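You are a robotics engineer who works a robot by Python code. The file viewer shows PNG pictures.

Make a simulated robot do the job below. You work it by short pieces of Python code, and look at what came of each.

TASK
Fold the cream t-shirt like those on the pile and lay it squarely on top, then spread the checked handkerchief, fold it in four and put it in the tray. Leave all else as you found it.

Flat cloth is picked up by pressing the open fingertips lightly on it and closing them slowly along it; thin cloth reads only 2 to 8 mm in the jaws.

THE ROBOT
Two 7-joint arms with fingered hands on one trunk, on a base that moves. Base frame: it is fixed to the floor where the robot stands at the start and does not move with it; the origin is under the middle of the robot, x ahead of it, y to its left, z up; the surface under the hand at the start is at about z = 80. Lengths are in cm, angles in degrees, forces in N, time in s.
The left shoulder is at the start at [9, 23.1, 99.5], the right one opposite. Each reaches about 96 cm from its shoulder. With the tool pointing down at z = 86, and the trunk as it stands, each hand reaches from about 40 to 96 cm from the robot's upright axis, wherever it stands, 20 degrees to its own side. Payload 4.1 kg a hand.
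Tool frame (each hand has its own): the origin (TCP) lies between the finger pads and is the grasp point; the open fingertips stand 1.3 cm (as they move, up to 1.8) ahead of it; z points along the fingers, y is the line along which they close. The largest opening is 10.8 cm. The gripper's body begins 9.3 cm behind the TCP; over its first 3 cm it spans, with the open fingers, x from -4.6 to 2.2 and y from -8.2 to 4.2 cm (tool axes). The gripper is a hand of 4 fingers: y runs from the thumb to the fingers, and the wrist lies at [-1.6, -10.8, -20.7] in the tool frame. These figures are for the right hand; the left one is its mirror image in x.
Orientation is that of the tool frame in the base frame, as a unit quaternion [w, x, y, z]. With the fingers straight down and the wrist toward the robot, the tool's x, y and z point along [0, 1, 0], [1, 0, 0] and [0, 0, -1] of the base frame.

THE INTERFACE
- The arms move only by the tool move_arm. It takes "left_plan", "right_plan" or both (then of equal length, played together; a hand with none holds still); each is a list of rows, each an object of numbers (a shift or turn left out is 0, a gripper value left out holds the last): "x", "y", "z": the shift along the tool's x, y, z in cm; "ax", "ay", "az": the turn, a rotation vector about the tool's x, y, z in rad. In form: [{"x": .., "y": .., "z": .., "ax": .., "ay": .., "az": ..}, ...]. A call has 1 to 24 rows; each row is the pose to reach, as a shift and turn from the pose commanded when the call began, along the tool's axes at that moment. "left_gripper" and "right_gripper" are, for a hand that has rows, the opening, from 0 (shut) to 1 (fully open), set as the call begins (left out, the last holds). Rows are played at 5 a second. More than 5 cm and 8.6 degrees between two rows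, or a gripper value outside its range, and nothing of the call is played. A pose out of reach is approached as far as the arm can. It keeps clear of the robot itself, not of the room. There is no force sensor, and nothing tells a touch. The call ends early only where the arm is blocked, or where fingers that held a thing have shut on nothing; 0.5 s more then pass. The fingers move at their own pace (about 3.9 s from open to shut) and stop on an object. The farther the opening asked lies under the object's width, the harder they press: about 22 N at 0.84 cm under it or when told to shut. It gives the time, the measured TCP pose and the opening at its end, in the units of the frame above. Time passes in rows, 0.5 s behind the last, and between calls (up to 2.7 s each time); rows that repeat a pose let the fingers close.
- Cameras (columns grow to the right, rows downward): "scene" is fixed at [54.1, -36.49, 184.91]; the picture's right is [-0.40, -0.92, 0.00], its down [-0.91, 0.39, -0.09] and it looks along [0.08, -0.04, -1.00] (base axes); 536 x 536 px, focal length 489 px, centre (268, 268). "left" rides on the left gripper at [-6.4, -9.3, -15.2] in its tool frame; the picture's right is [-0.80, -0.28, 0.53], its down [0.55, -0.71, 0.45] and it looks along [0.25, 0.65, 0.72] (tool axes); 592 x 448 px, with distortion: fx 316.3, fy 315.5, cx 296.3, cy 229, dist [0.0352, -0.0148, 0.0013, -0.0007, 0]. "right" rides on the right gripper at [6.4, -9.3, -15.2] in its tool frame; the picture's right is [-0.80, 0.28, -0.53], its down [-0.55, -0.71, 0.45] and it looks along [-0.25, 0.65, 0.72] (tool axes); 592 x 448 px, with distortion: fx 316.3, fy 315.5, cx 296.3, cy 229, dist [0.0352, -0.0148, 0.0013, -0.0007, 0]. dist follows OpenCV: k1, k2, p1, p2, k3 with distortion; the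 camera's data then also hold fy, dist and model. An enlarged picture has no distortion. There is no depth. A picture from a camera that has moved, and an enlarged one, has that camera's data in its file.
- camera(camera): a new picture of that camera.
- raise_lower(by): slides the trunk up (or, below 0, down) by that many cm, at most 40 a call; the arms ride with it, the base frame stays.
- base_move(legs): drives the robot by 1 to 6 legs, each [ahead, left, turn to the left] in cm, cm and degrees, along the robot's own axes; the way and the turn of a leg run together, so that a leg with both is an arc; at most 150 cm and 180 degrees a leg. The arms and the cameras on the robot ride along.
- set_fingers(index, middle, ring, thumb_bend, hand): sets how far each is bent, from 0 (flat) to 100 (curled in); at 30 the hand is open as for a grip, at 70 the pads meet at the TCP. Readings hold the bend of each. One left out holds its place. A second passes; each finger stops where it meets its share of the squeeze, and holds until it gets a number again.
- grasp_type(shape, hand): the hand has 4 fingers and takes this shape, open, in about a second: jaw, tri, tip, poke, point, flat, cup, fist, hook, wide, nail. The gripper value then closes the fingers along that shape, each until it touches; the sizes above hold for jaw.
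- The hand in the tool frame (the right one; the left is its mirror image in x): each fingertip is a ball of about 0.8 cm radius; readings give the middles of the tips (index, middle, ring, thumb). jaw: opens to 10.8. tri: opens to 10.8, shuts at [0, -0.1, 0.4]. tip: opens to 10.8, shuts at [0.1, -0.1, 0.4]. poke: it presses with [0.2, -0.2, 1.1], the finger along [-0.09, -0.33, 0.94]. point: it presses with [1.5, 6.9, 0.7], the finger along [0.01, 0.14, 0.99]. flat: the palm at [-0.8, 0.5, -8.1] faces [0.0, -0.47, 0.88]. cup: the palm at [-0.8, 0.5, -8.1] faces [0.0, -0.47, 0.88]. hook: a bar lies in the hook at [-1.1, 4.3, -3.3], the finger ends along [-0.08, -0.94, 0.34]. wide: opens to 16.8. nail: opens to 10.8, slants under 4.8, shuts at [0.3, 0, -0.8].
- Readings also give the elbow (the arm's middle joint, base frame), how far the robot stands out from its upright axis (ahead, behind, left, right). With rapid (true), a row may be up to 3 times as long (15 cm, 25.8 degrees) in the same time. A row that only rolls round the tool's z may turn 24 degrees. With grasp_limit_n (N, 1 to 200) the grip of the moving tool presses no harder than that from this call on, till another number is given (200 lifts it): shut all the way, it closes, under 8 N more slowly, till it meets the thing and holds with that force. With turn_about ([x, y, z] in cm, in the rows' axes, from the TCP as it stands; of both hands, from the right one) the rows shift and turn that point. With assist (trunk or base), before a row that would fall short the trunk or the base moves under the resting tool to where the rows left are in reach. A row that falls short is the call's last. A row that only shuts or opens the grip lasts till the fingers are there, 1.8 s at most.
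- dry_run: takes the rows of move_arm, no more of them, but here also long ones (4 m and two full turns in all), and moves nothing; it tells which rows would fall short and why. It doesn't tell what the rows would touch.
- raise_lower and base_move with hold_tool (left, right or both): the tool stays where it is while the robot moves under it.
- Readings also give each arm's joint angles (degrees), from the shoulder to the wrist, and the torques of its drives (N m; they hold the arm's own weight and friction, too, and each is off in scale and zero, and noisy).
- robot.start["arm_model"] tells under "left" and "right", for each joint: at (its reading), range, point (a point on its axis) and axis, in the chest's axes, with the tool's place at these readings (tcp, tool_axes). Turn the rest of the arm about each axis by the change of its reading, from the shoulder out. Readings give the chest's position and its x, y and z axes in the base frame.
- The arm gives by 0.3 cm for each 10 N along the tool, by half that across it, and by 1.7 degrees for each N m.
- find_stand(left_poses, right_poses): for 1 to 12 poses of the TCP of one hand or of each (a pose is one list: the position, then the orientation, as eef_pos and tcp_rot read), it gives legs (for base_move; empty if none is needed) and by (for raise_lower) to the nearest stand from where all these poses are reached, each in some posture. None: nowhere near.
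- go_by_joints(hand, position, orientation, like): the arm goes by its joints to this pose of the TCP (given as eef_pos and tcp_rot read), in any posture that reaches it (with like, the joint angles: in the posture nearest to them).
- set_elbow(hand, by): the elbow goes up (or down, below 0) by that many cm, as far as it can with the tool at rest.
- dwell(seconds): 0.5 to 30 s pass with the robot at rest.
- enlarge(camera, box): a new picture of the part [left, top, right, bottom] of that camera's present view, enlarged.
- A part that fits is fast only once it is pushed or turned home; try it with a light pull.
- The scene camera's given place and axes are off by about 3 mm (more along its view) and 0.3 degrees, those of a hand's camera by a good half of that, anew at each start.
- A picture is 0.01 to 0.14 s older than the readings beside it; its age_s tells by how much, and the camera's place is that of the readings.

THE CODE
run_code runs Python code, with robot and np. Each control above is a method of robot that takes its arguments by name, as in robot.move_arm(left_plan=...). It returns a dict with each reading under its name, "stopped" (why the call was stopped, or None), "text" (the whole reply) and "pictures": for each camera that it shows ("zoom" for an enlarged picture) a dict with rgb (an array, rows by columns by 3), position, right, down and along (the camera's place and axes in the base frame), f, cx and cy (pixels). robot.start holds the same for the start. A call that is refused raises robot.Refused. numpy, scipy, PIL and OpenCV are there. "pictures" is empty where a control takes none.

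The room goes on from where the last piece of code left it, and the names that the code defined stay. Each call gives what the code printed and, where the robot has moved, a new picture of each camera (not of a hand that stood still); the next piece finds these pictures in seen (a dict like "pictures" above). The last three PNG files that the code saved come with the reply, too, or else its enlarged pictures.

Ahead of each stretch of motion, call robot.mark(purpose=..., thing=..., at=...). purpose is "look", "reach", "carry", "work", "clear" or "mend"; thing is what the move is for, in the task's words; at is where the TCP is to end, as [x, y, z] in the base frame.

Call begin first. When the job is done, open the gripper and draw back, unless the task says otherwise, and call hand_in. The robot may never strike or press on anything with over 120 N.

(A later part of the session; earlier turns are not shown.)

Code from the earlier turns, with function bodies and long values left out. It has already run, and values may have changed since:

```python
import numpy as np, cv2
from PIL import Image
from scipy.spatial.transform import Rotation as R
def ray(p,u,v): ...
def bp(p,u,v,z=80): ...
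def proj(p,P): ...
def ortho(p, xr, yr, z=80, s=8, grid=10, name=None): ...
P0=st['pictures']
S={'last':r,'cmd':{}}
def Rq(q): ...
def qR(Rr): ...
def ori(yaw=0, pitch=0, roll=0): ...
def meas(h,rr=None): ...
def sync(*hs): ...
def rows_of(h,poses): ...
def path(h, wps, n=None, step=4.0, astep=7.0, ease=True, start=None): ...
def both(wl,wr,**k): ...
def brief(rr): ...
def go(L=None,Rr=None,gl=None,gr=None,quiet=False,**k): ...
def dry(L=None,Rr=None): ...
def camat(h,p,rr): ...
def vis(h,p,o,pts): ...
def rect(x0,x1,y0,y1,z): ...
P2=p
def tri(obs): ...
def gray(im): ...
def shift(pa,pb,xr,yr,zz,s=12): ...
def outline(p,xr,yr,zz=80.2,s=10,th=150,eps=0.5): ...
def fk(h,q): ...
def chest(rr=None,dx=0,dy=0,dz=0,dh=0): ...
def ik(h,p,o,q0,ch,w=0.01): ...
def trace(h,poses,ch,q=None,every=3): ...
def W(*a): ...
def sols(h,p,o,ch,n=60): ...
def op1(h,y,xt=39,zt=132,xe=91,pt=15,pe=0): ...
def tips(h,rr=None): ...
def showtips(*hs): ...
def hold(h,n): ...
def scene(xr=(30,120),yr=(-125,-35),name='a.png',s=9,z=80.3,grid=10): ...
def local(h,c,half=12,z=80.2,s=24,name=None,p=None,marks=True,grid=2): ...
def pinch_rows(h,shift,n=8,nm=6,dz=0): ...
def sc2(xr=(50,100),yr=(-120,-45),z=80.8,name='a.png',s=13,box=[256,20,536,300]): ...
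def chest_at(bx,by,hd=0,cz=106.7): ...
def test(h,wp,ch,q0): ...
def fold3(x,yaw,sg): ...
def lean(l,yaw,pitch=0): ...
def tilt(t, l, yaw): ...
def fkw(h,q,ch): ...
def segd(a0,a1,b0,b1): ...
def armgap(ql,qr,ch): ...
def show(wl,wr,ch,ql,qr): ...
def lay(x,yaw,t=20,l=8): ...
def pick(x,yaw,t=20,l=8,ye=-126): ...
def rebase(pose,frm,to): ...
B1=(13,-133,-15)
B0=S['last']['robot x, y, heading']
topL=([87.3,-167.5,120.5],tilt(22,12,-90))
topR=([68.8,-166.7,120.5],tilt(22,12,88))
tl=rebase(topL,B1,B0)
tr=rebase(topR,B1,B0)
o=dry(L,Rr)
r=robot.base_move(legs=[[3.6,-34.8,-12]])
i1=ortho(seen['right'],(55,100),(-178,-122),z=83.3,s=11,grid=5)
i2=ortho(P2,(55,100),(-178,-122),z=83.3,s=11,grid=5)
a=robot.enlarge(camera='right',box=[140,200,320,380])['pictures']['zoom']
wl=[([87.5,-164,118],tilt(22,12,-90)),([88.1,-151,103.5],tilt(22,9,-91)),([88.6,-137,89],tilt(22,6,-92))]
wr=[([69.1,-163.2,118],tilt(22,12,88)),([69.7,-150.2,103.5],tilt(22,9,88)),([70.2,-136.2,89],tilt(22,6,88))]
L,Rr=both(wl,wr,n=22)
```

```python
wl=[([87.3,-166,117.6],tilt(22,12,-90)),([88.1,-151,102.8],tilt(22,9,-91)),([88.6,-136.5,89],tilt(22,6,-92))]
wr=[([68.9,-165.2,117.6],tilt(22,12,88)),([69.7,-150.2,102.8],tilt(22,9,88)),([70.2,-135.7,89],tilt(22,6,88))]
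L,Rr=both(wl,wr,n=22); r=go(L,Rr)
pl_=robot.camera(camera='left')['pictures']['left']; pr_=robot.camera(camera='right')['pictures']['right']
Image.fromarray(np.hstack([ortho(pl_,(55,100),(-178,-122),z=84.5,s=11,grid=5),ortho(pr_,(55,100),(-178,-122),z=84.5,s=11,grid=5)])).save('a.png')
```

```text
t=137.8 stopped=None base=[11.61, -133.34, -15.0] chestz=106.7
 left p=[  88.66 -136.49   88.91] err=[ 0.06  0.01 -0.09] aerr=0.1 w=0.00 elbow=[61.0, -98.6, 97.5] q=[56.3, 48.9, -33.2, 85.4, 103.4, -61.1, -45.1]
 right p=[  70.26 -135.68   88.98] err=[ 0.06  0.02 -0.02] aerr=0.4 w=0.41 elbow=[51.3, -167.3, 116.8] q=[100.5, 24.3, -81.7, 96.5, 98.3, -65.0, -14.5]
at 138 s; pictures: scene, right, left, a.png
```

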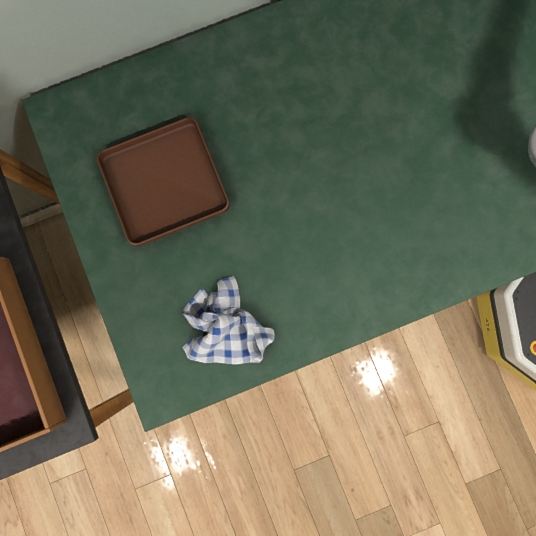

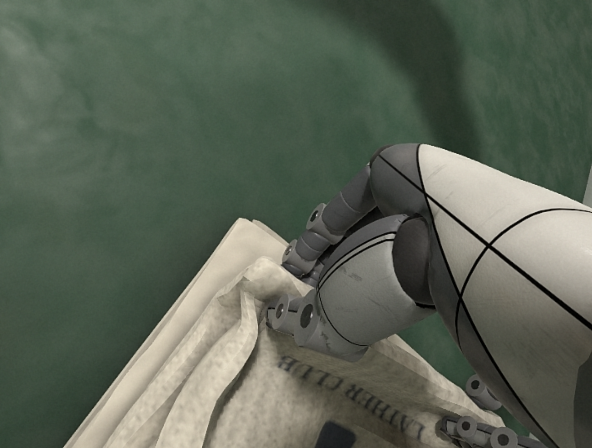

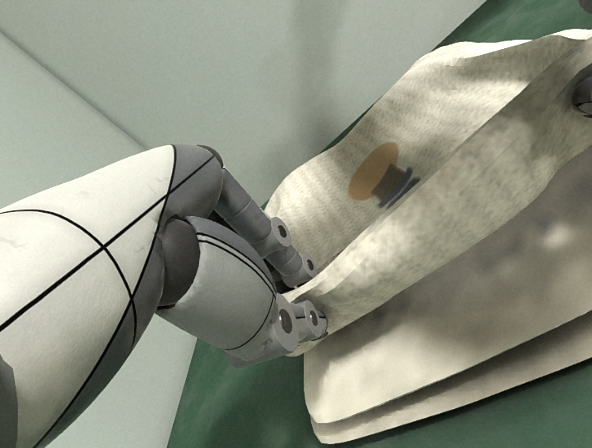

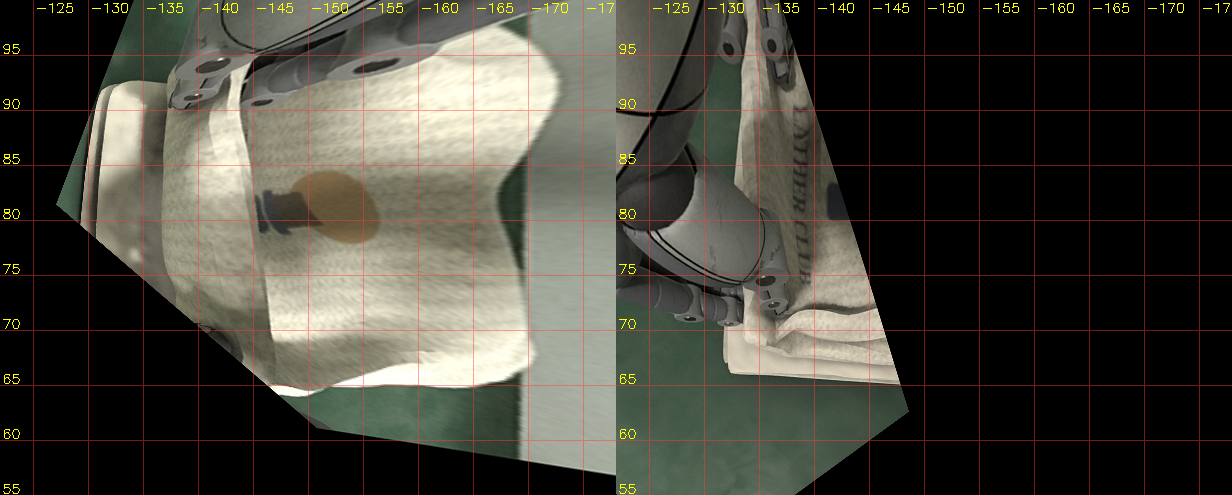

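```python
a=robot.enlarge(camera='left',box=[250,20,592,280])['pictures']['zoom']
Image.fromarray(a['rgb']).resize((a['rgb'].shape[1]*2,a['rgb'].shape[0]*2),Image.LANCZOS).save('a.png')
b=robot.enlarge(camera='right',box=[50,200,400,448])['pictures']['zoom']
Image.fromarray(b['rgb']).resize((b['rgb'].shape[1]*2,b['rgb'].shape[0]*2),Image.LANCZOS).save('b.png')
print(pl_['position'],pr_['position'])
for uv in ((373,170),(270,205),(440,46),(340,140),(520,45)):
    print(uv,[bp(pl_,*uv,z=zz).round(1).tolist() for zz in (85,86.5,88)])
```

```text
[  80.93 -122.27   98.75] [  61.88 -138.53  105.71]
(373, 170) [[81.2, -151.5, 85.0], [81.2, -148.3, 86.5], [81.1, -145.1, 88.0]]
(270, 205) [[95.7, -165.4, 85.0], [94.1, -160.7, 86.5], [92.5, -156.0, 88.0]]
(440, 46) [[65.9, -166.5, 85.0], [67.6, -161.6, 86.5], [69.2, -156.8, 88.0]]
(340, 140) [[82.0, -165.8, 85.0], [81.9, -161.0, 86.5], [81.8, -156.3, 88.0]]
(520, 45) [[66.0, -151.7, 85.0], [67.7, -148.5, 86.5], [69.3, -145.3, 88.0]]
at 138 s; pictures: a.png, b.png
```

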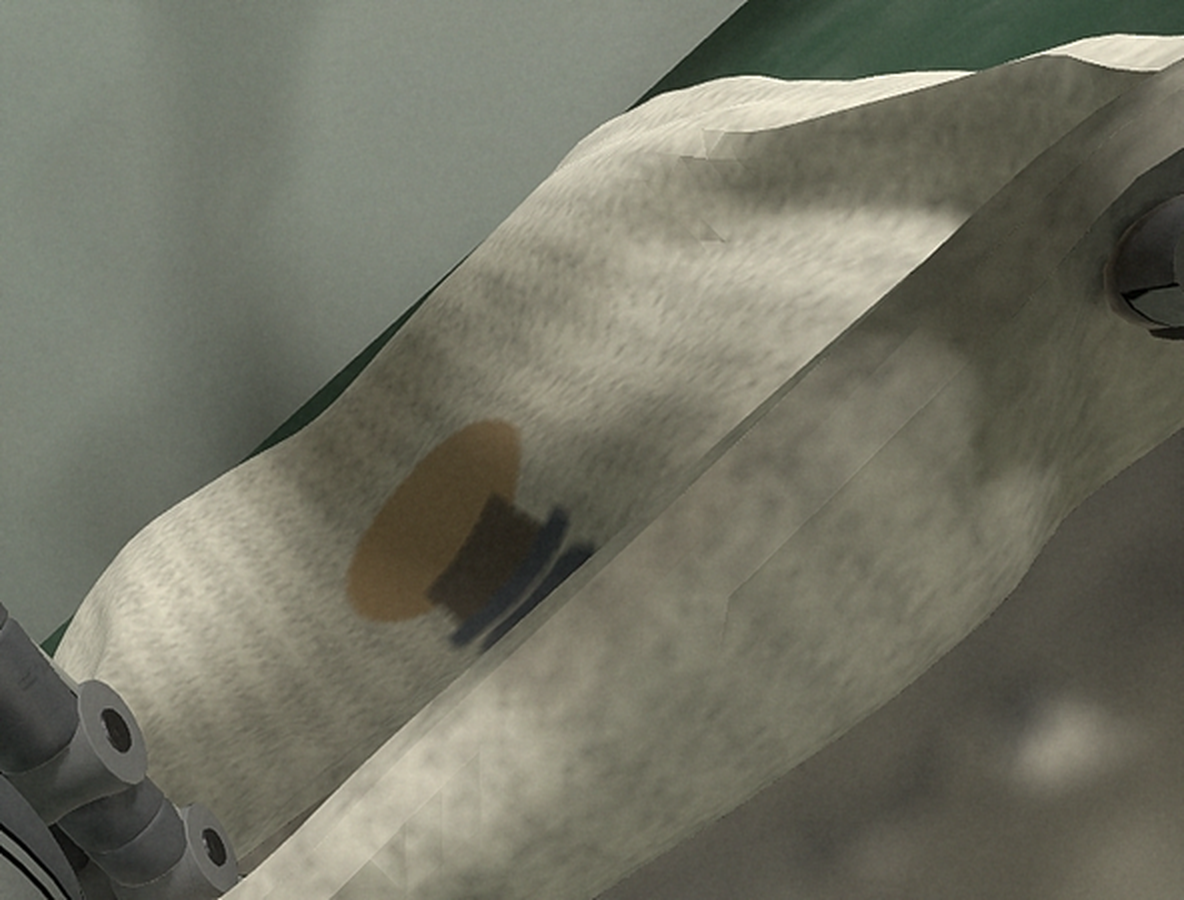

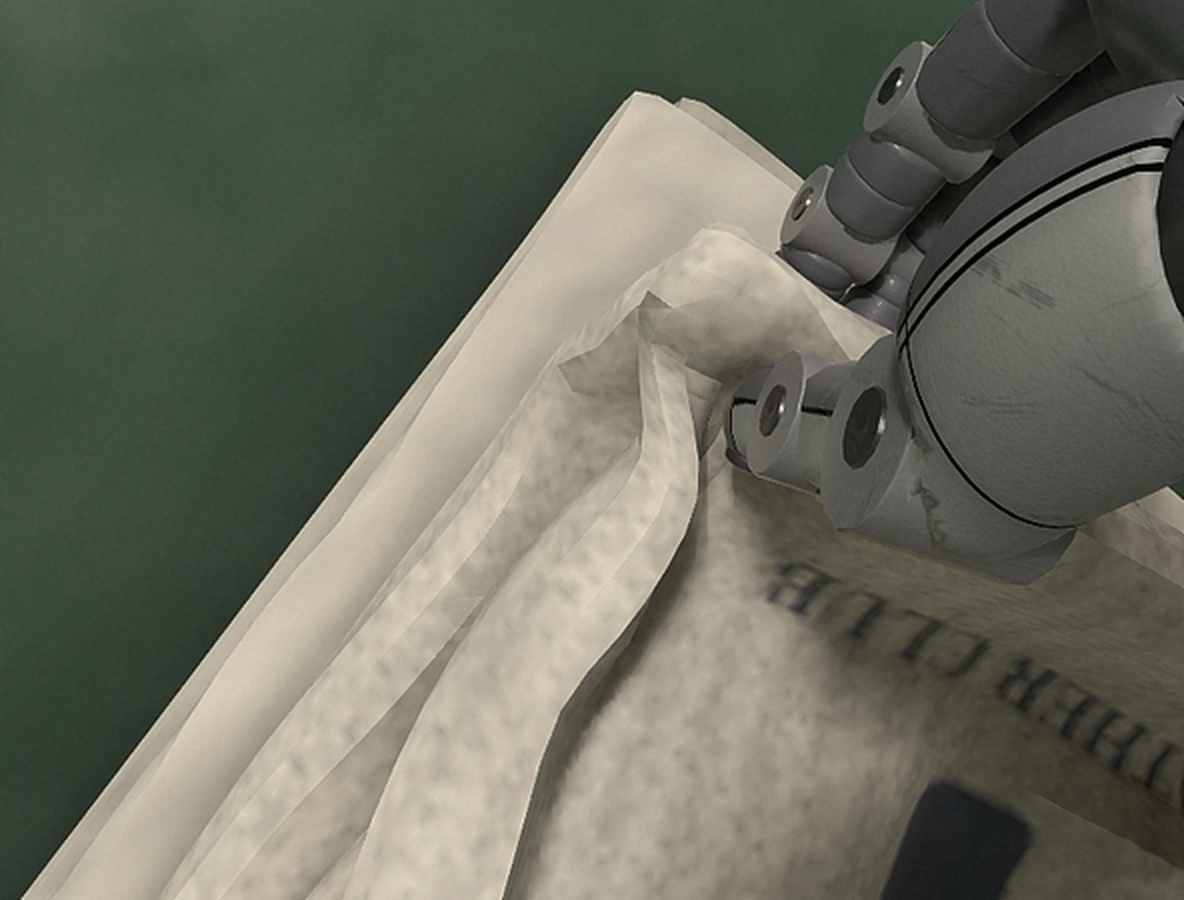

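```python
L,Rr=both([([88.8,-134.3,87.3],tilt(-8,4,-92))],[([70.2,-133.5,87.3],tilt(12,4,88))],n=7); dry(L,Rr); r=go(L,Rr)
pl2=robot.camera(camera='left')['pictures']['left']
ortho(pl2,(55,100),(-178,-122),z=85.5,s=14,grid=5,name='a.png')
a=robot.enlarge(camera='left',box=[250,0,592,300])['pictures']['zoom']
Image.fromarray(a['rgb']).resize((a['rgb'].shape[1]*2,a['rgb'].shape[0]*2),Image.LANCZOS).save('b.png'); print(pl2['position'])
```

```text
every row is in reach
left fingertips at the last pose, as now bent (base frame): [[88.1, -134.5, 86.6], [90.0, -134.7, 86.7], [91.6, -134.6, 87.3], [88.9, -132.7, 87.0]]
right fingertips at the last pose, as now bent (base frame): [[69.7, -132.7, 86.6], [71.3, -132.8, 86.9], [73.1, -133.2, 87.3], [70.3, -134.8, 87.2]]
t=139.7 stopped=None base=[11.61, -133.34, -15.0] chestz=106.6
 left p=[  88.84 -134.34   87.32] err=[ 0.04 -0.04  0.02] aerr=0.3 w=0.00 elbow=[63.9, -103.61, 103.4] q=[69.9, 46.3, -48.5, 80.2, 91.7, -78.3, -34.6]
 right p=[  70.33 -133.51   87.28] err=[ 0.13 -0.01 -0.02] aerr=0.2 w=0.41 elbow=[51.4, -168.8, 113.9] q=[95.8, 25.0, -79.6, 96.2, 99.3, -57.9, -16.1]
[  81.6  -127.03  103.2 ]
at 140 s; pictures: scene, right, left, a.png, b.png
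```

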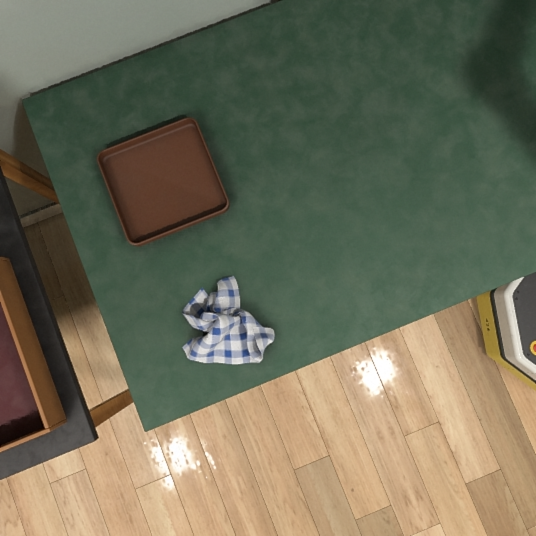

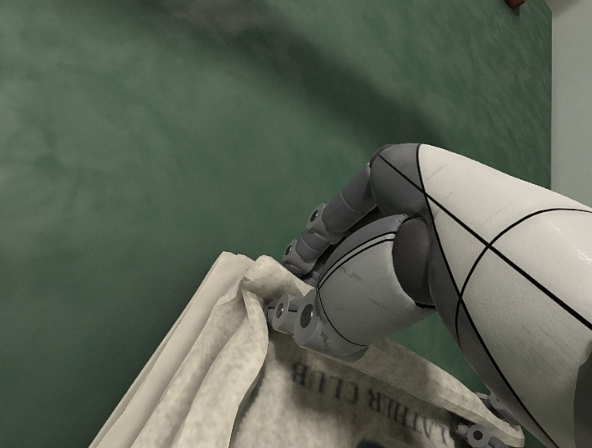

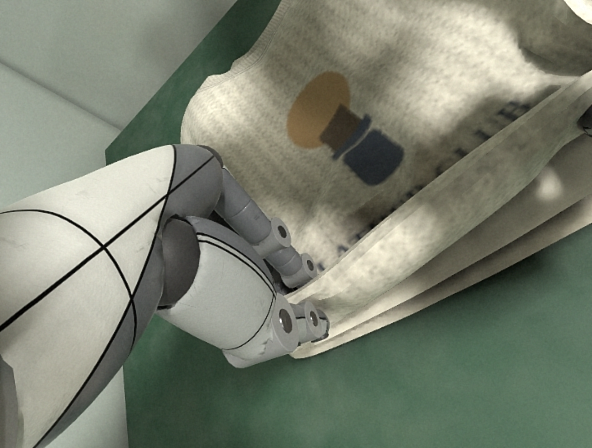

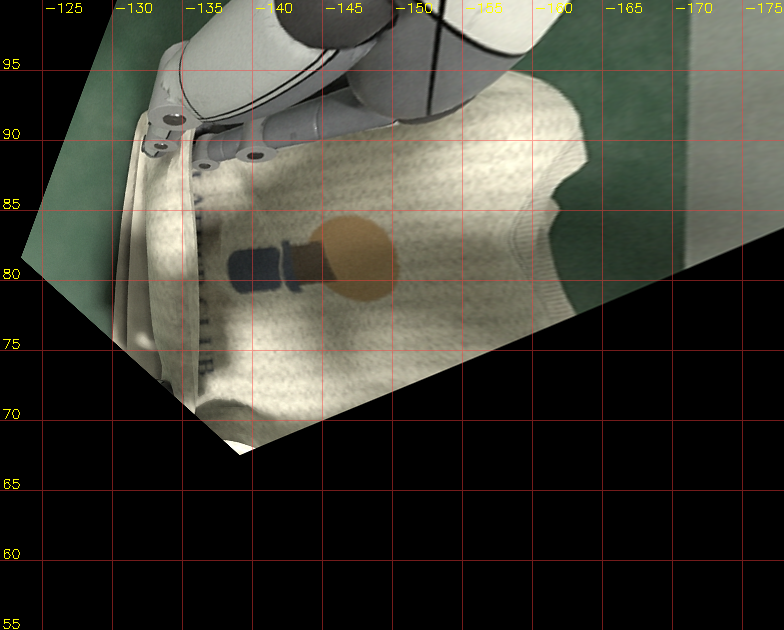

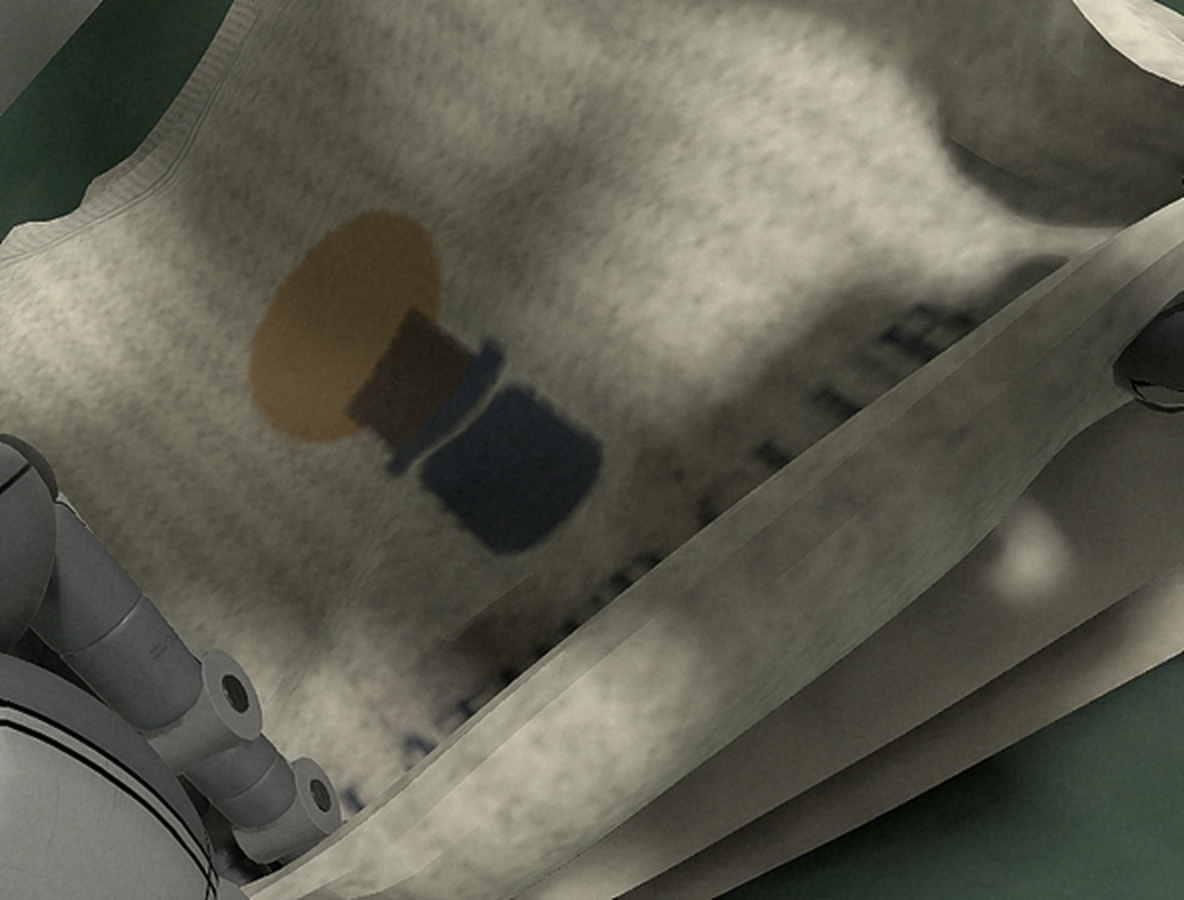

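```python
robot.mark(purpose="mend",thing="folded cream t-shirt (hem turned back, 2 cm off the pile)",at=[85.5,-167.5,120.5])
wl=[([88.5,-139,94],tilt(2,6,-92)),([87.5,-151,105],tilt(12,9,-91)),([86,-162,114],tilt(19,11,-90)),([85.2,-167.5,120.5],tilt(22,12,-90))]
wr=[([70,-138.2,94],tilt(15,6,88)),([69,-150.2,105],tilt(18,9,88)),([67.5,-161.2,114],tilt(20,11,88)),([66.7,-166.7,120.5],tilt(22,12,88))]
L,Rr=both(wl,wr,n=24); o=dry(L,Rr)
if 'every row is in reach' in o['text']:
    r=go(L,Rr)
    a=robot.enlarge(camera='right',box=[140,200,320,380])['pictures']['zoom']; Image.fromarray(a['rgb']).save('b.png')
```

```text
every row is in reach
left fingertips at the last pose, as now bent (base frame): [[84.5, -167.9, 120.0], [86.5, -167.8, 120.4], [88.0, -167.5, 121.0], [85.3, -166.0, 119.5]]
right fingertips at the last pose, as now bent (base frame): [[66.2, -166.0, 119.6], [67.8, -166.0, 120.0], [69.5, -166.2, 120.8], [66.6, -167.9, 120.6]]
t=146.2 stopped=None base=[11.61, -133.34, -15.0] chestz=106.6
 left p=[  85.27 -167.71  120.49] err=[ 0.07 -0.21 -0.01] aerr=0.2 w=0.00 elbow=[61.1, -127.4, 120.0] q=[104.0, 18.4, -40.4, 46.5, 90.7, -63.7, -26.2]
 right p=[  66.76 -166.69  120.41] err=[ 0.06  0.01 -0.09] aerr=0.1 w=0.41 elbow=[36.1, -183.5, 128.6] q=[112.2, 60.0, -64.4, 87.7, 122.2, -96.4, -47.2]
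at 147 s; pictures: scene, right, left, b.png
```

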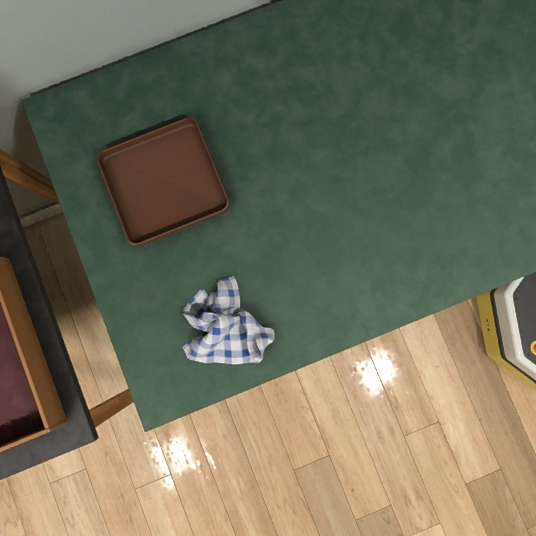

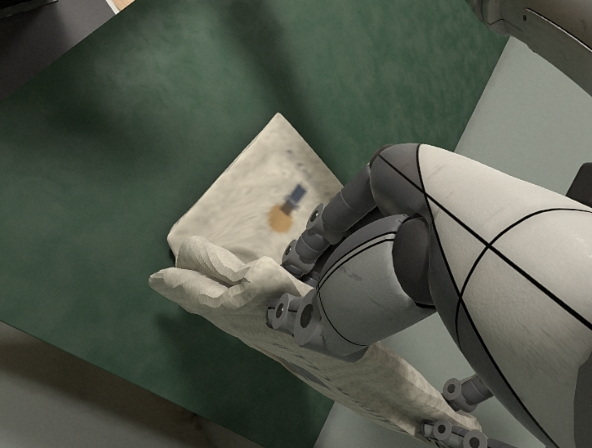

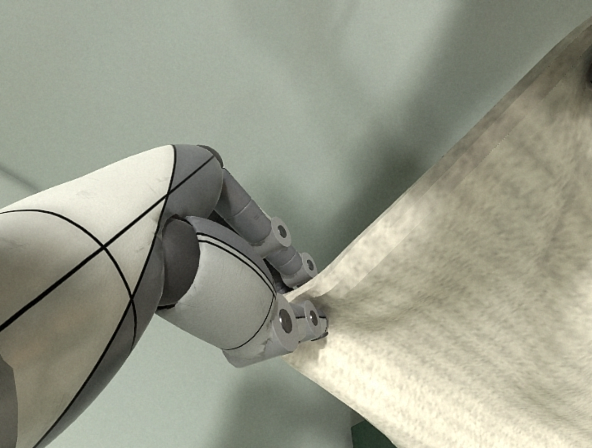

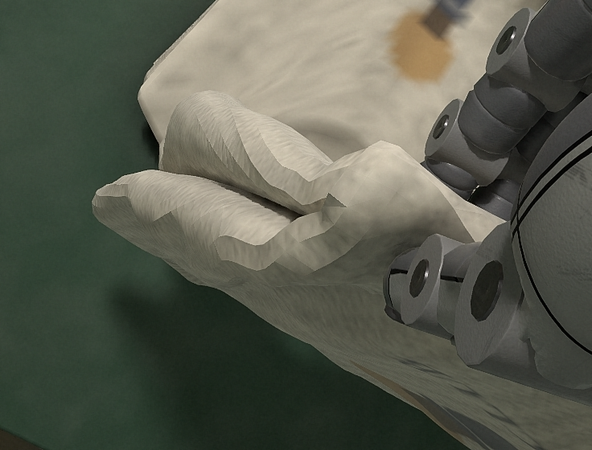

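```python
robot.mark(purpose="carry",thing="folded cream t-shirt onto the pile",at=[88.4,-134.5,86.5])
wl=[([85.0,-166.3,117.4],tilt(22,12,-90)),([86.6,-151.3,102.4],tilt(12,9,-91)),([88.2,-136.5,88.6],tilt(0,5,-92))]
wr=[([66.5,-165.5,117.4],tilt(22,12,88)),([68.1,-150.5,102.4],tilt(18,9,88)),([69.7,-135.7,88.6],tilt(14,5,88))]
L,Rr=both(wl,wr,n=24); r=go(L,Rr)
pl3=robot.camera(camera='left')['pictures']['left']; pr3=robot.camera(camera='right')['pictures']['right']
Image.fromarray(np.hstack([ortho(pl3,(55,100),(-178,-122),z=85.5,s=11,grid=5),ortho(pr3,(55,100),(-178,-122),z=85,s=11,grid=5)])).save('a.png')
```

```text
t=153.0 stopped=None base=[11.61, -133.34, -15.0] chestz=106.7
 left p=[  88.25 -136.56   88.57] err=[ 0.05 -0.06 -0.03] aerr=0.2 w=0.00 elbow=[63.5, -102.4, 102.7] q=[67.8, 47.4, -45.8, 83.6, 93.8, -72.4, -34.0]
 right p=[  69.73 -135.7    88.54] err=[ 0.03  0.   -0.06] aerr=0.3 w=0.41 elbow=[50.8, -170.3, 115.0] q=[96.6, 27.8, -79.2, 99.5, 98.8, -60.0, -15.3]
at 153 s; pictures: scene, right, left, a.png
```

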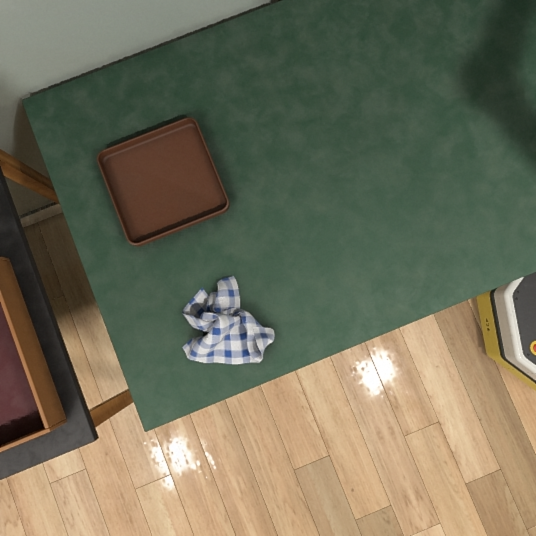

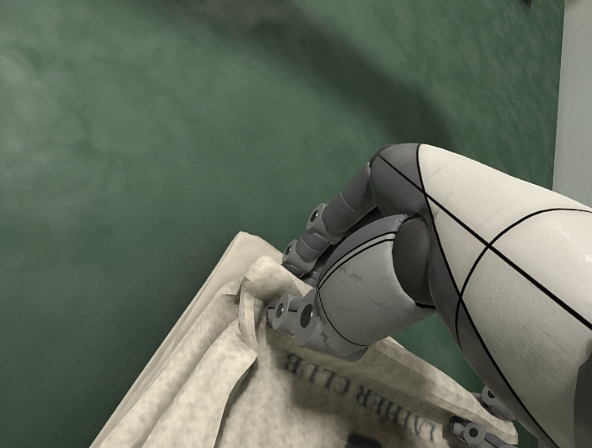

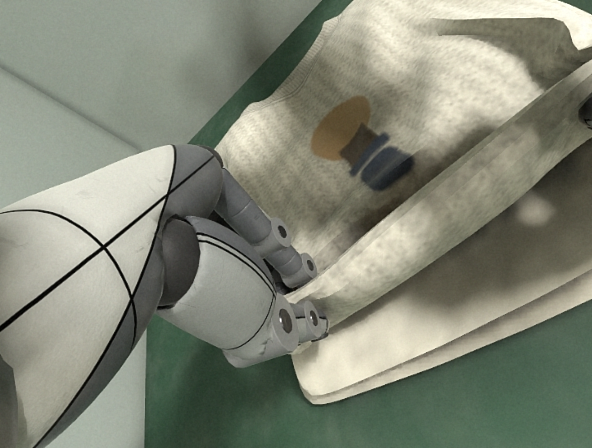

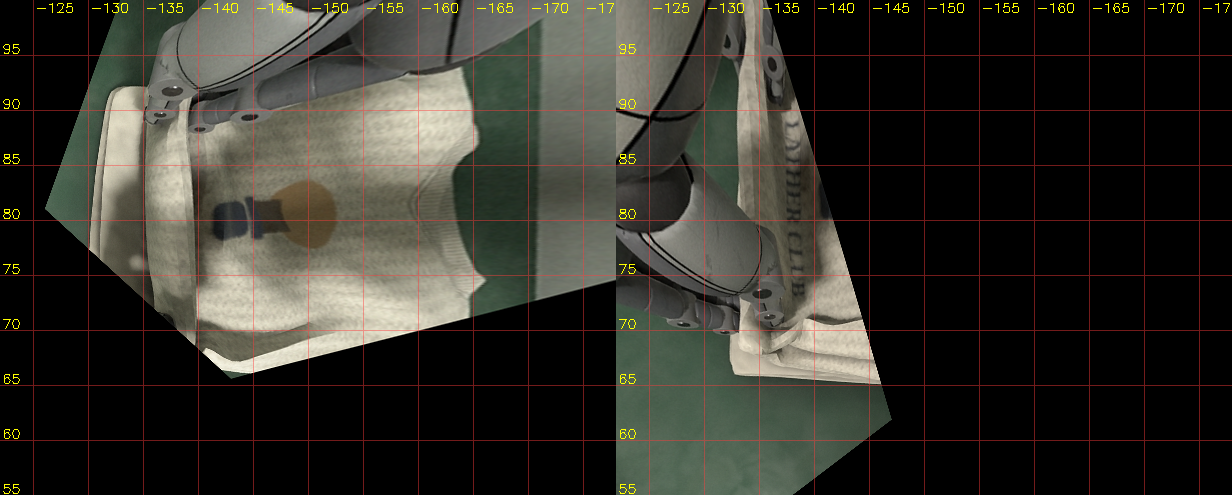

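```python
pL=([88.1,-134.6,86.5],tilt(25,4,-92)); pR=([69.4,-133.8,86.5],tilt(28,4,88))
L,Rr=both([pL],[pR],n=6); r=go(L,Rr)
robot.mark(purpose="clear",thing="folded cream t-shirt",at=[86,-130,100])
uL=([88.1,-134.2,87.8],pL[1]); uR=([69.4,-133.4,87.8],pR[1])
L=path('left',[uL],n=7,ease=False)+path('left',[([88,-132.5,92],tilt(18,4,-92)),([86,-130,102],tilt(-5,3,-88))],n=9,start=(np.array(uL[0]),uL[1]))
Rr=path('right',[uR],n=7,ease=False)+path('right',[([69,-133,92],tilt(22,4,88)),([63,-140,102],tilt(8,0,55))],n=9,start=(np.array(uR[0]),uR[1]))
dry(L,Rr); r=go(L,Rr,gl=.45,gr=.45)
pl3=robot.camera(camera='left')['pictures']['left']; pr3=robot.camera(camera='right')['pictures']['right']
Image.fromarray(np.hstack([ortho(pl3,(55,100),(-178,-122),z=85,s=11,grid=5),ortho(pr3,(55,100),(-178,-122),z=85,s=11,grid=5)])).save('a.png')
```

```text
t=154.8 stopped=None base=[11.61, -133.34, -15.0] chestz=106.7
 left p=[  88.12 -134.6    86.63] err=[0.02 0.   0.13] aerr=0.3 w=0.00 elbow=[59.8, -97.4, 95.7] q=[52.2, 49.2, -30.6, 84.3, 107.6, -61.3, -50.0]
 right p=[  69.49 -133.87   86.49] err=[ 0.09 -0.07 -0.01] aerr=0.2 w=0.41 elbow=[52.3, -163.4, 116.0] q=[101.3, 18.3, -84.1, 92.5, 98.0, -68.3, -12.3]
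every row is in reach
left fingertips at the last pose, as now bent (base frame): [[85.2, -130.3, 101.3], [87.3, -130.3, 101.3], [88.8, -130.1, 102.0], [86.0, -128.3, 101.7]]
right fingertips at the last pose, as now bent (base frame): [[63.1, -139.0, 101.4], [64.4, -139.9, 101.5], [65.6, -141.3, 102.0], [62.4, -141.0, 101.8]]
t=159.0 stopped=None base=[11.61, -133.33, -15.0] chestz=106.7
 left p=[  86.12 -129.95  101.9 ] err=[ 0.12  0.05 -0.1 ] aerr=0.4 w=4.88 elbow=[62.6, -99.0, 110.7] q=[77.4, 56.6, -43.1, 86.4, 101.7, -85.4, -26.1]
 right p=[  63.08 -139.94  101.87] err=[ 0.08  0.06 -0.13] aerr=0.2 w=4.92 elbow=[43.6, -178.1, 124.8] q=[107.5, 46.3, -76.8, 121.7, 92.9, -58.0, 31.9]
at 159 s; pictures: scene, right, left, a.png
```

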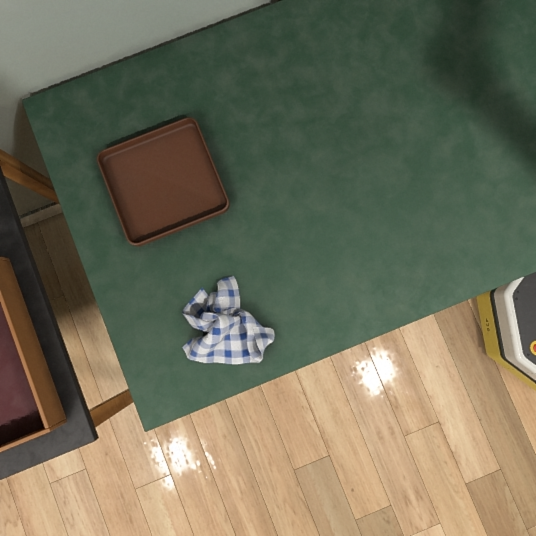

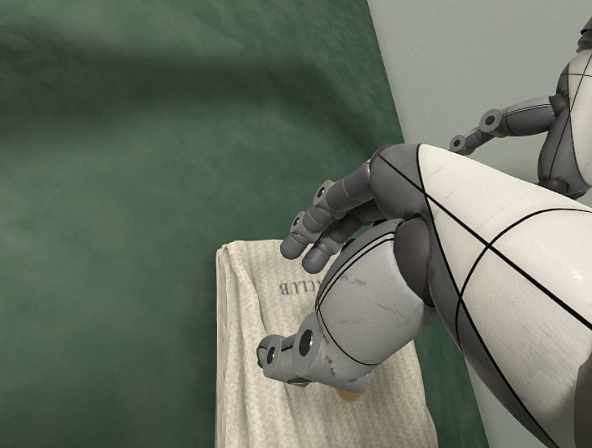

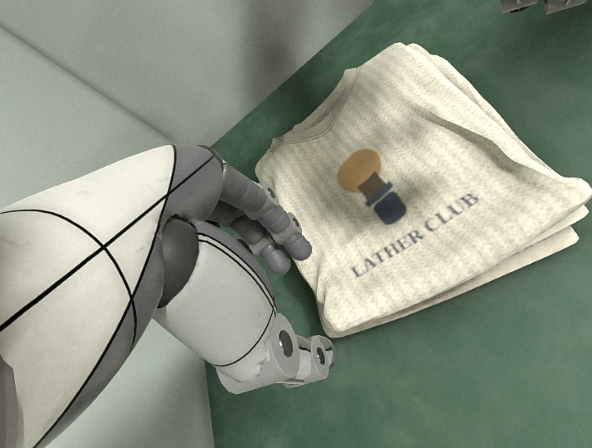

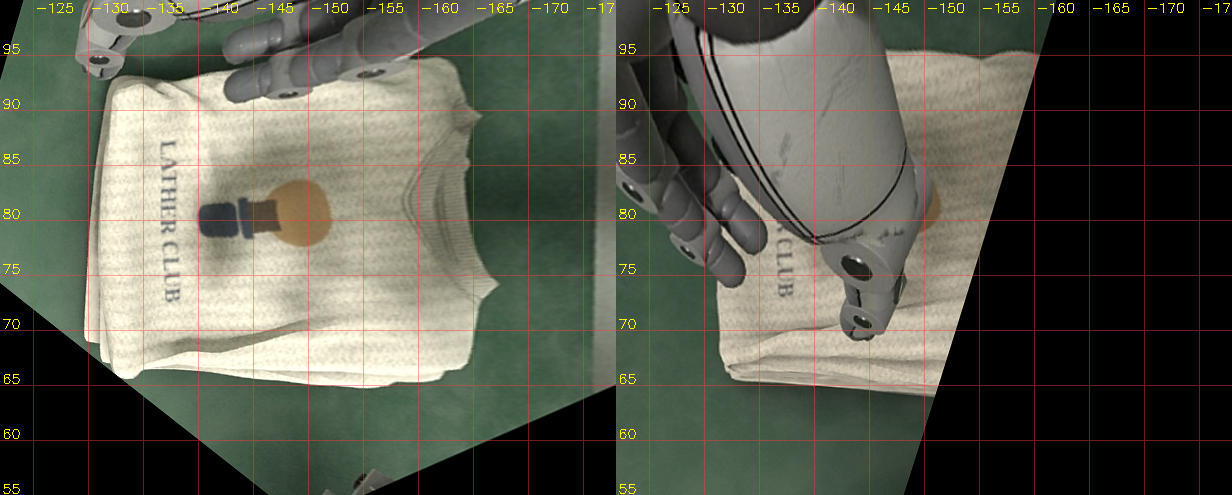

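```python
a=robot.enlarge(camera='left',box=[240,20,592,360])['pictures']['zoom']
Image.fromarray(a['rgb']).resize((a['rgb'].shape[1]*2,a['rgb'].shape[0]*2),Image.LANCZOS).save('b.png')
pile=np.array([[66.4,-131.7],[64.5,-159],[65,-163.6],[69.2,-165.1],[70.7,-166.7],[78.8,-165.4],[85.2,-167.1],[87.2,-165.5],[92.1,-164.8],[92.8,-160],[92.7,-142],[93.4,-134],[92.6,-133]])
def ov(p,zz,s=13):
    im=ortho(p,(58,100),(-172,-125),z=zz,s=s,grid=5)
    cv2.polylines(im,[np.c_[(-125-pile[:,1])*s,(100-pile[:,0])*s].astype(np.int32)],True,(0,90,255),2); return im
Image.fromarray(np.hstack([ov(a,85.3),ov(pr3,85.3)])).save('a.png')
for zz in (84.5,85,85.5,86,86.5): print(zz,shift(pl3,pr3,(71,80),(-140,-134.5),zz))
```

```text
84.5 (-0.83, -0.58, 0.98)
85 (-0.42, -0.25, 0.95)
85.5 (0.0, 0.08, 0.85)
86 (0.42, 0.42, 0.65)
86.5 (1.0, -1.5, 0.66)
at 159 s; pictures: b.png, a.png
```

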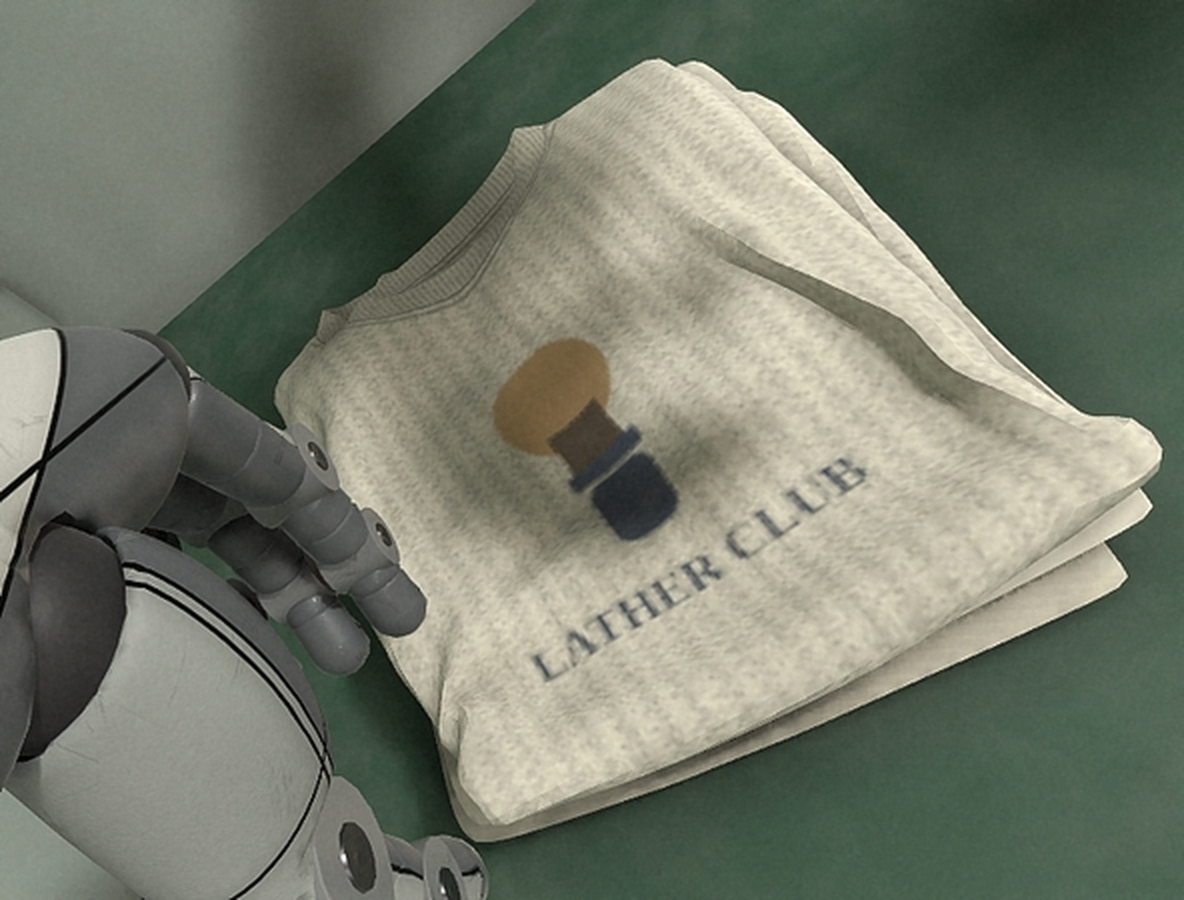

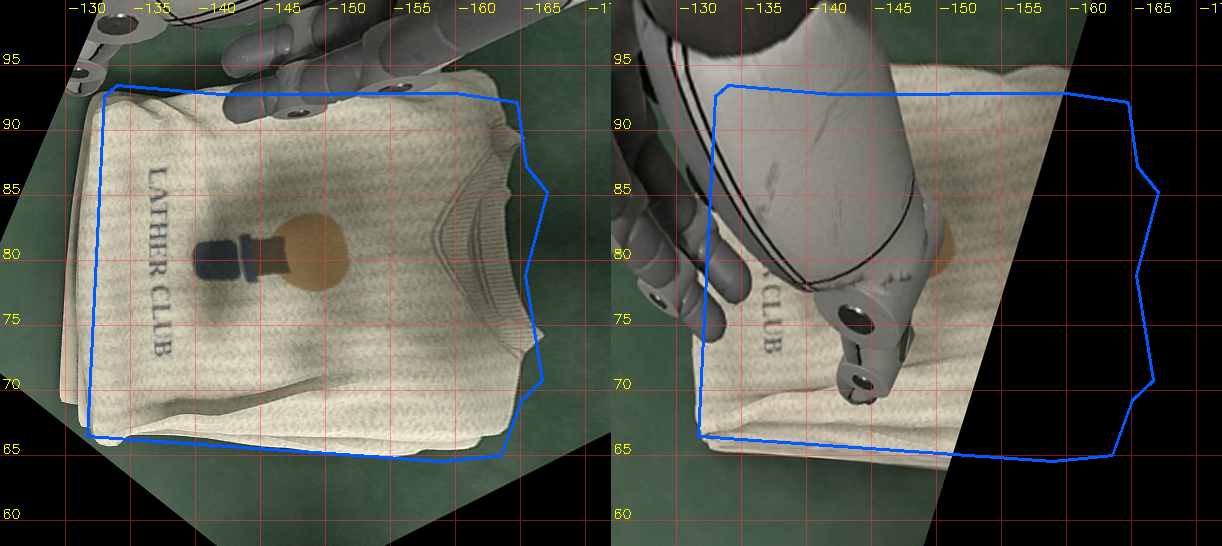

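```python
H0=robot.enlarge(camera='scene',box=[174,266,284,376])['pictures']['zoom']
ortho(H0,(43,68),(-39,-14),z=81.5,s=44,grid=5,name='a.png')
T0=robot.enlarge(camera='scene',box=[85,105,245,265])['pictures']['zoom']
ortho(T0,(74,106),(-43,-10),z=82.5,s=22,grid=5,name='b.png')
Image.fromarray(np.hstack([cv2.resize(P0['right']['rgb'][0:170,0:170],None,fx=4,fy=4,interpolation=cv2.INTER_CUBIC)])).save('c.png')
```

```text
at 159 s; pictures: a.png, b.png, c.png
```

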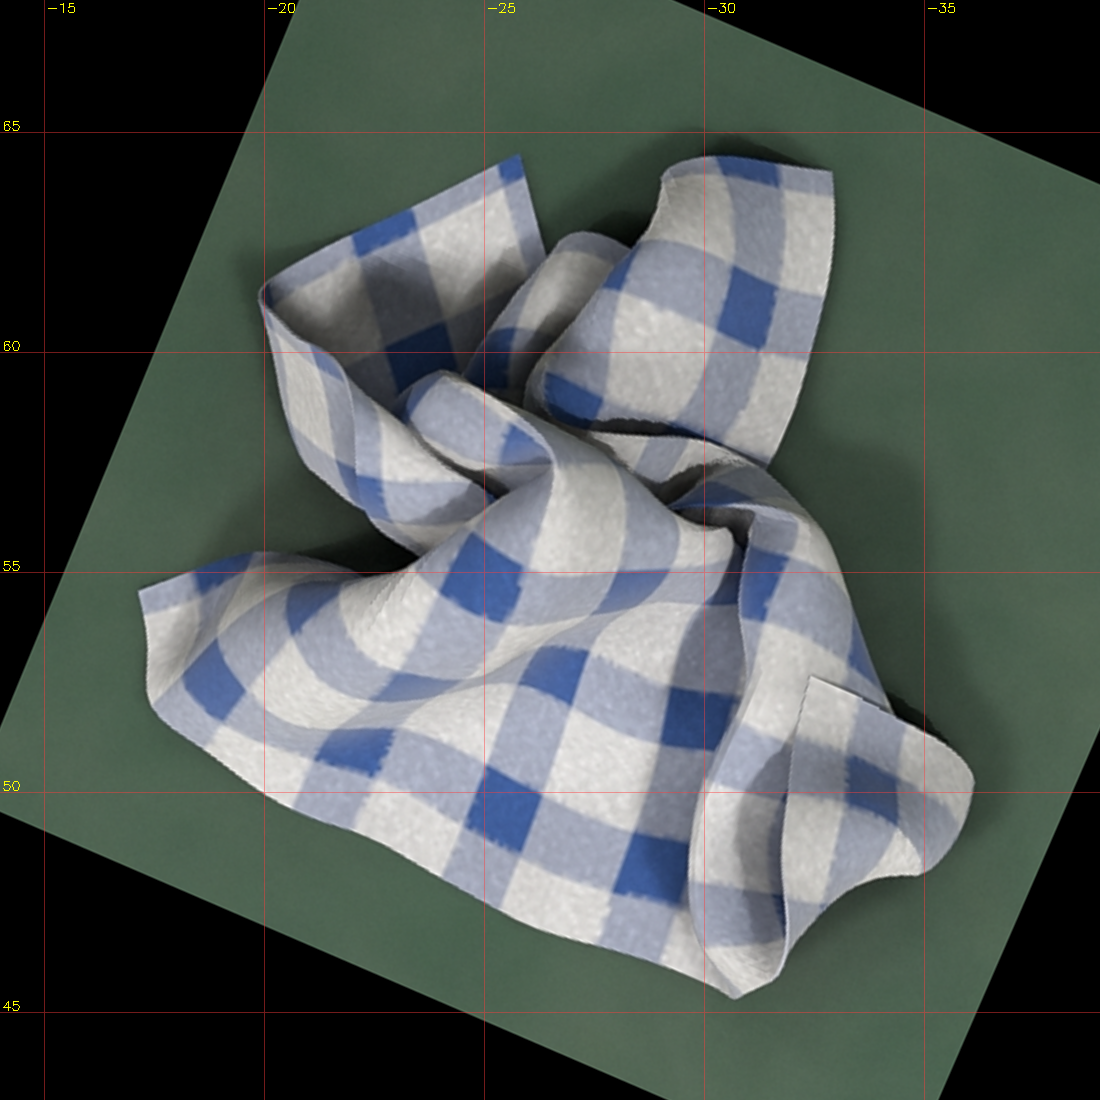

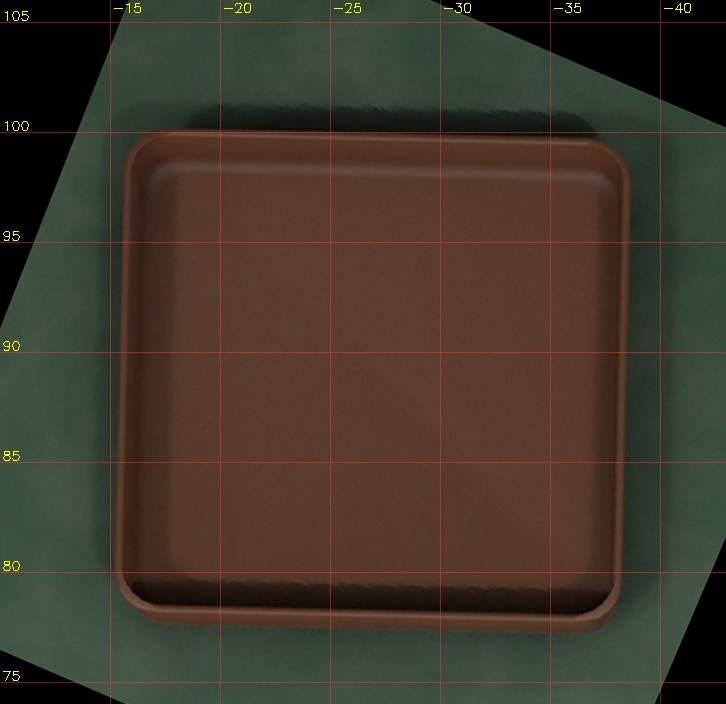

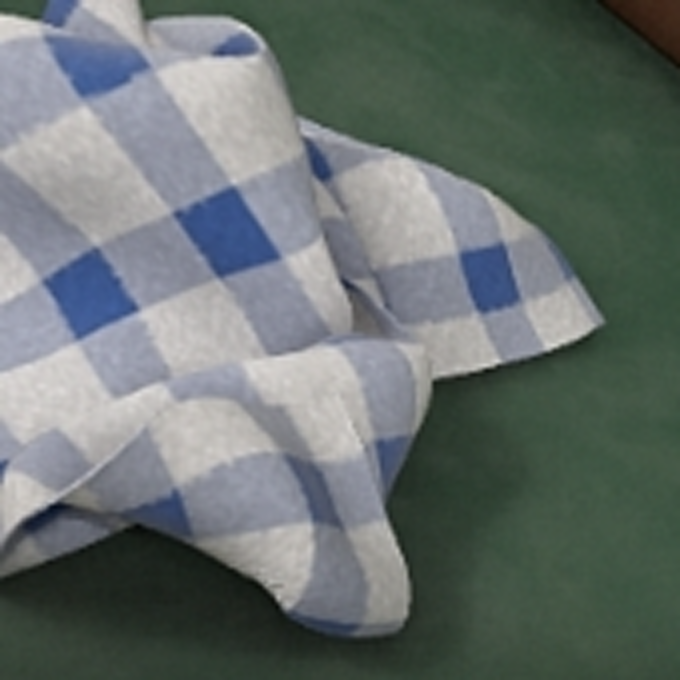

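```python
def leg_to(x,y,hd):
    b=S['last']['robot x, y, heading']; dh=hd-b[2]; d=np.array([x-b[0],y-b[1],0])
    v=R.from_euler('z',-(b[2]+dh/2),degrees=True).apply(d); k=1 if abs(dh)<1e-3 else np.radians(dh/2)/np.sin(np.radians(dh/2))
    return [float(v[0]*k),float(v[1]*k),float(dh)]
B0=S['last']['robot x, y, heading']; hp=rect(45,65,-17,-36,82)
for tgt in ((0,-40,0),(0,-45,0),(0,-50,0),(-3,-42,0),(4,-45,0)):
    a=rebase(S['cmd']['right'],B0,tgt); b=rebase(S['cmd']['left'],B0,tgt)
    u,v=proj(camat('right',*a),np.array([[54.6,-17.2,81],[52.6,-32.4,83],[64.1,-32.9,80.5],[64.5,-25.8,80.5]]))
    print(tgt,a[0].round(0),b[0].round(0),vis('right',*a,hp),vis('left',*b,hp),np.c_[u,v].round(0).tolist())
print(leg_to(0,-45,0))
```

```text
(0, -40, 0) [ 51. -33. 102.] [ 71. -18. 102.] 0.0 -1 [[235.0, 207.0], [204.0, 318.0], [283.0, 337.0], [289.0, 284.0]]
(0, -45, 0) [ 51. -38. 102.] [ 71. -23. 102.] 3.6936 -1 [[240.0, 176.0], [213.0, 273.0], [286.0, 299.0], [292.0, 251.0]]
(0, -50, 0) [ 51. -43. 102.] [ 71. -28. 102.] 0.0 -1 [[245.0, 148.0], [220.0, 233.0], [289.0, 264.0], [294.0, 221.0]]
(-3, -42, 0) [ 48. -35. 102.] [ 68. -20. 102.] 0.0 -1 [[256.0, 201.0], [233.0, 304.0], [303.0, 324.0], [307.0, 275.0]]
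(4, -45, 0) [ 55. -38. 102.] [ 75. -23. 102.] 15.603 -1 [[213.0, 165.0], [177.0, 265.0], [260.0, 293.0], [268.0, 244.0]]
[-23.105982685221388, 86.30517374667227, 15.0]
at 159 s; pictures: none, as the robot has not moved
```

```python
robot.mark(purpose="reach",thing="checked handkerchief",at=[54,-38,102])
r=robot.base_move(legs=[leg_to(3,-45,0)]); S['last']=r; sync(); brief(r)
H1=robot.enlarge(camera='right',box=[140,140,330,340])['pictures']['zoom']
Image.fromarray(H1['rgb']).resize((H1['rgb'].shape[1]*2,H1['rgb'].shape[0]*2),Image.LANCZOS).save('a.png'); print(H1['position'],H1['rgb'].shape)
```

```text
t=163.8 stopped=None base=[3.31, -45.46, 0.3] chestz=106.7
 left p=[ 73.64 -22.8  101.9 ] err=[0. 0. 0.] aerr=0.0 w=4.88 elbow=[42.8, 1.0, 110.7] q=[77.4, 56.6, -43.1, 86.6, 101.7, -85.3, -26.0]
 right p=[ 54.14 -38.52 101.9 ] err=[0. 0. 0.] aerr=0.0 w=4.92 elbow=[45.4, -80.4, 124.8] q=[107.5, 46.4, -76.8, 121.7, 93.0, -58.0, 31.8]
[ 44.39 -42.93 117.51] (450, 592, 3)
at 164 s; pictures: scene, right, left, a.png
```

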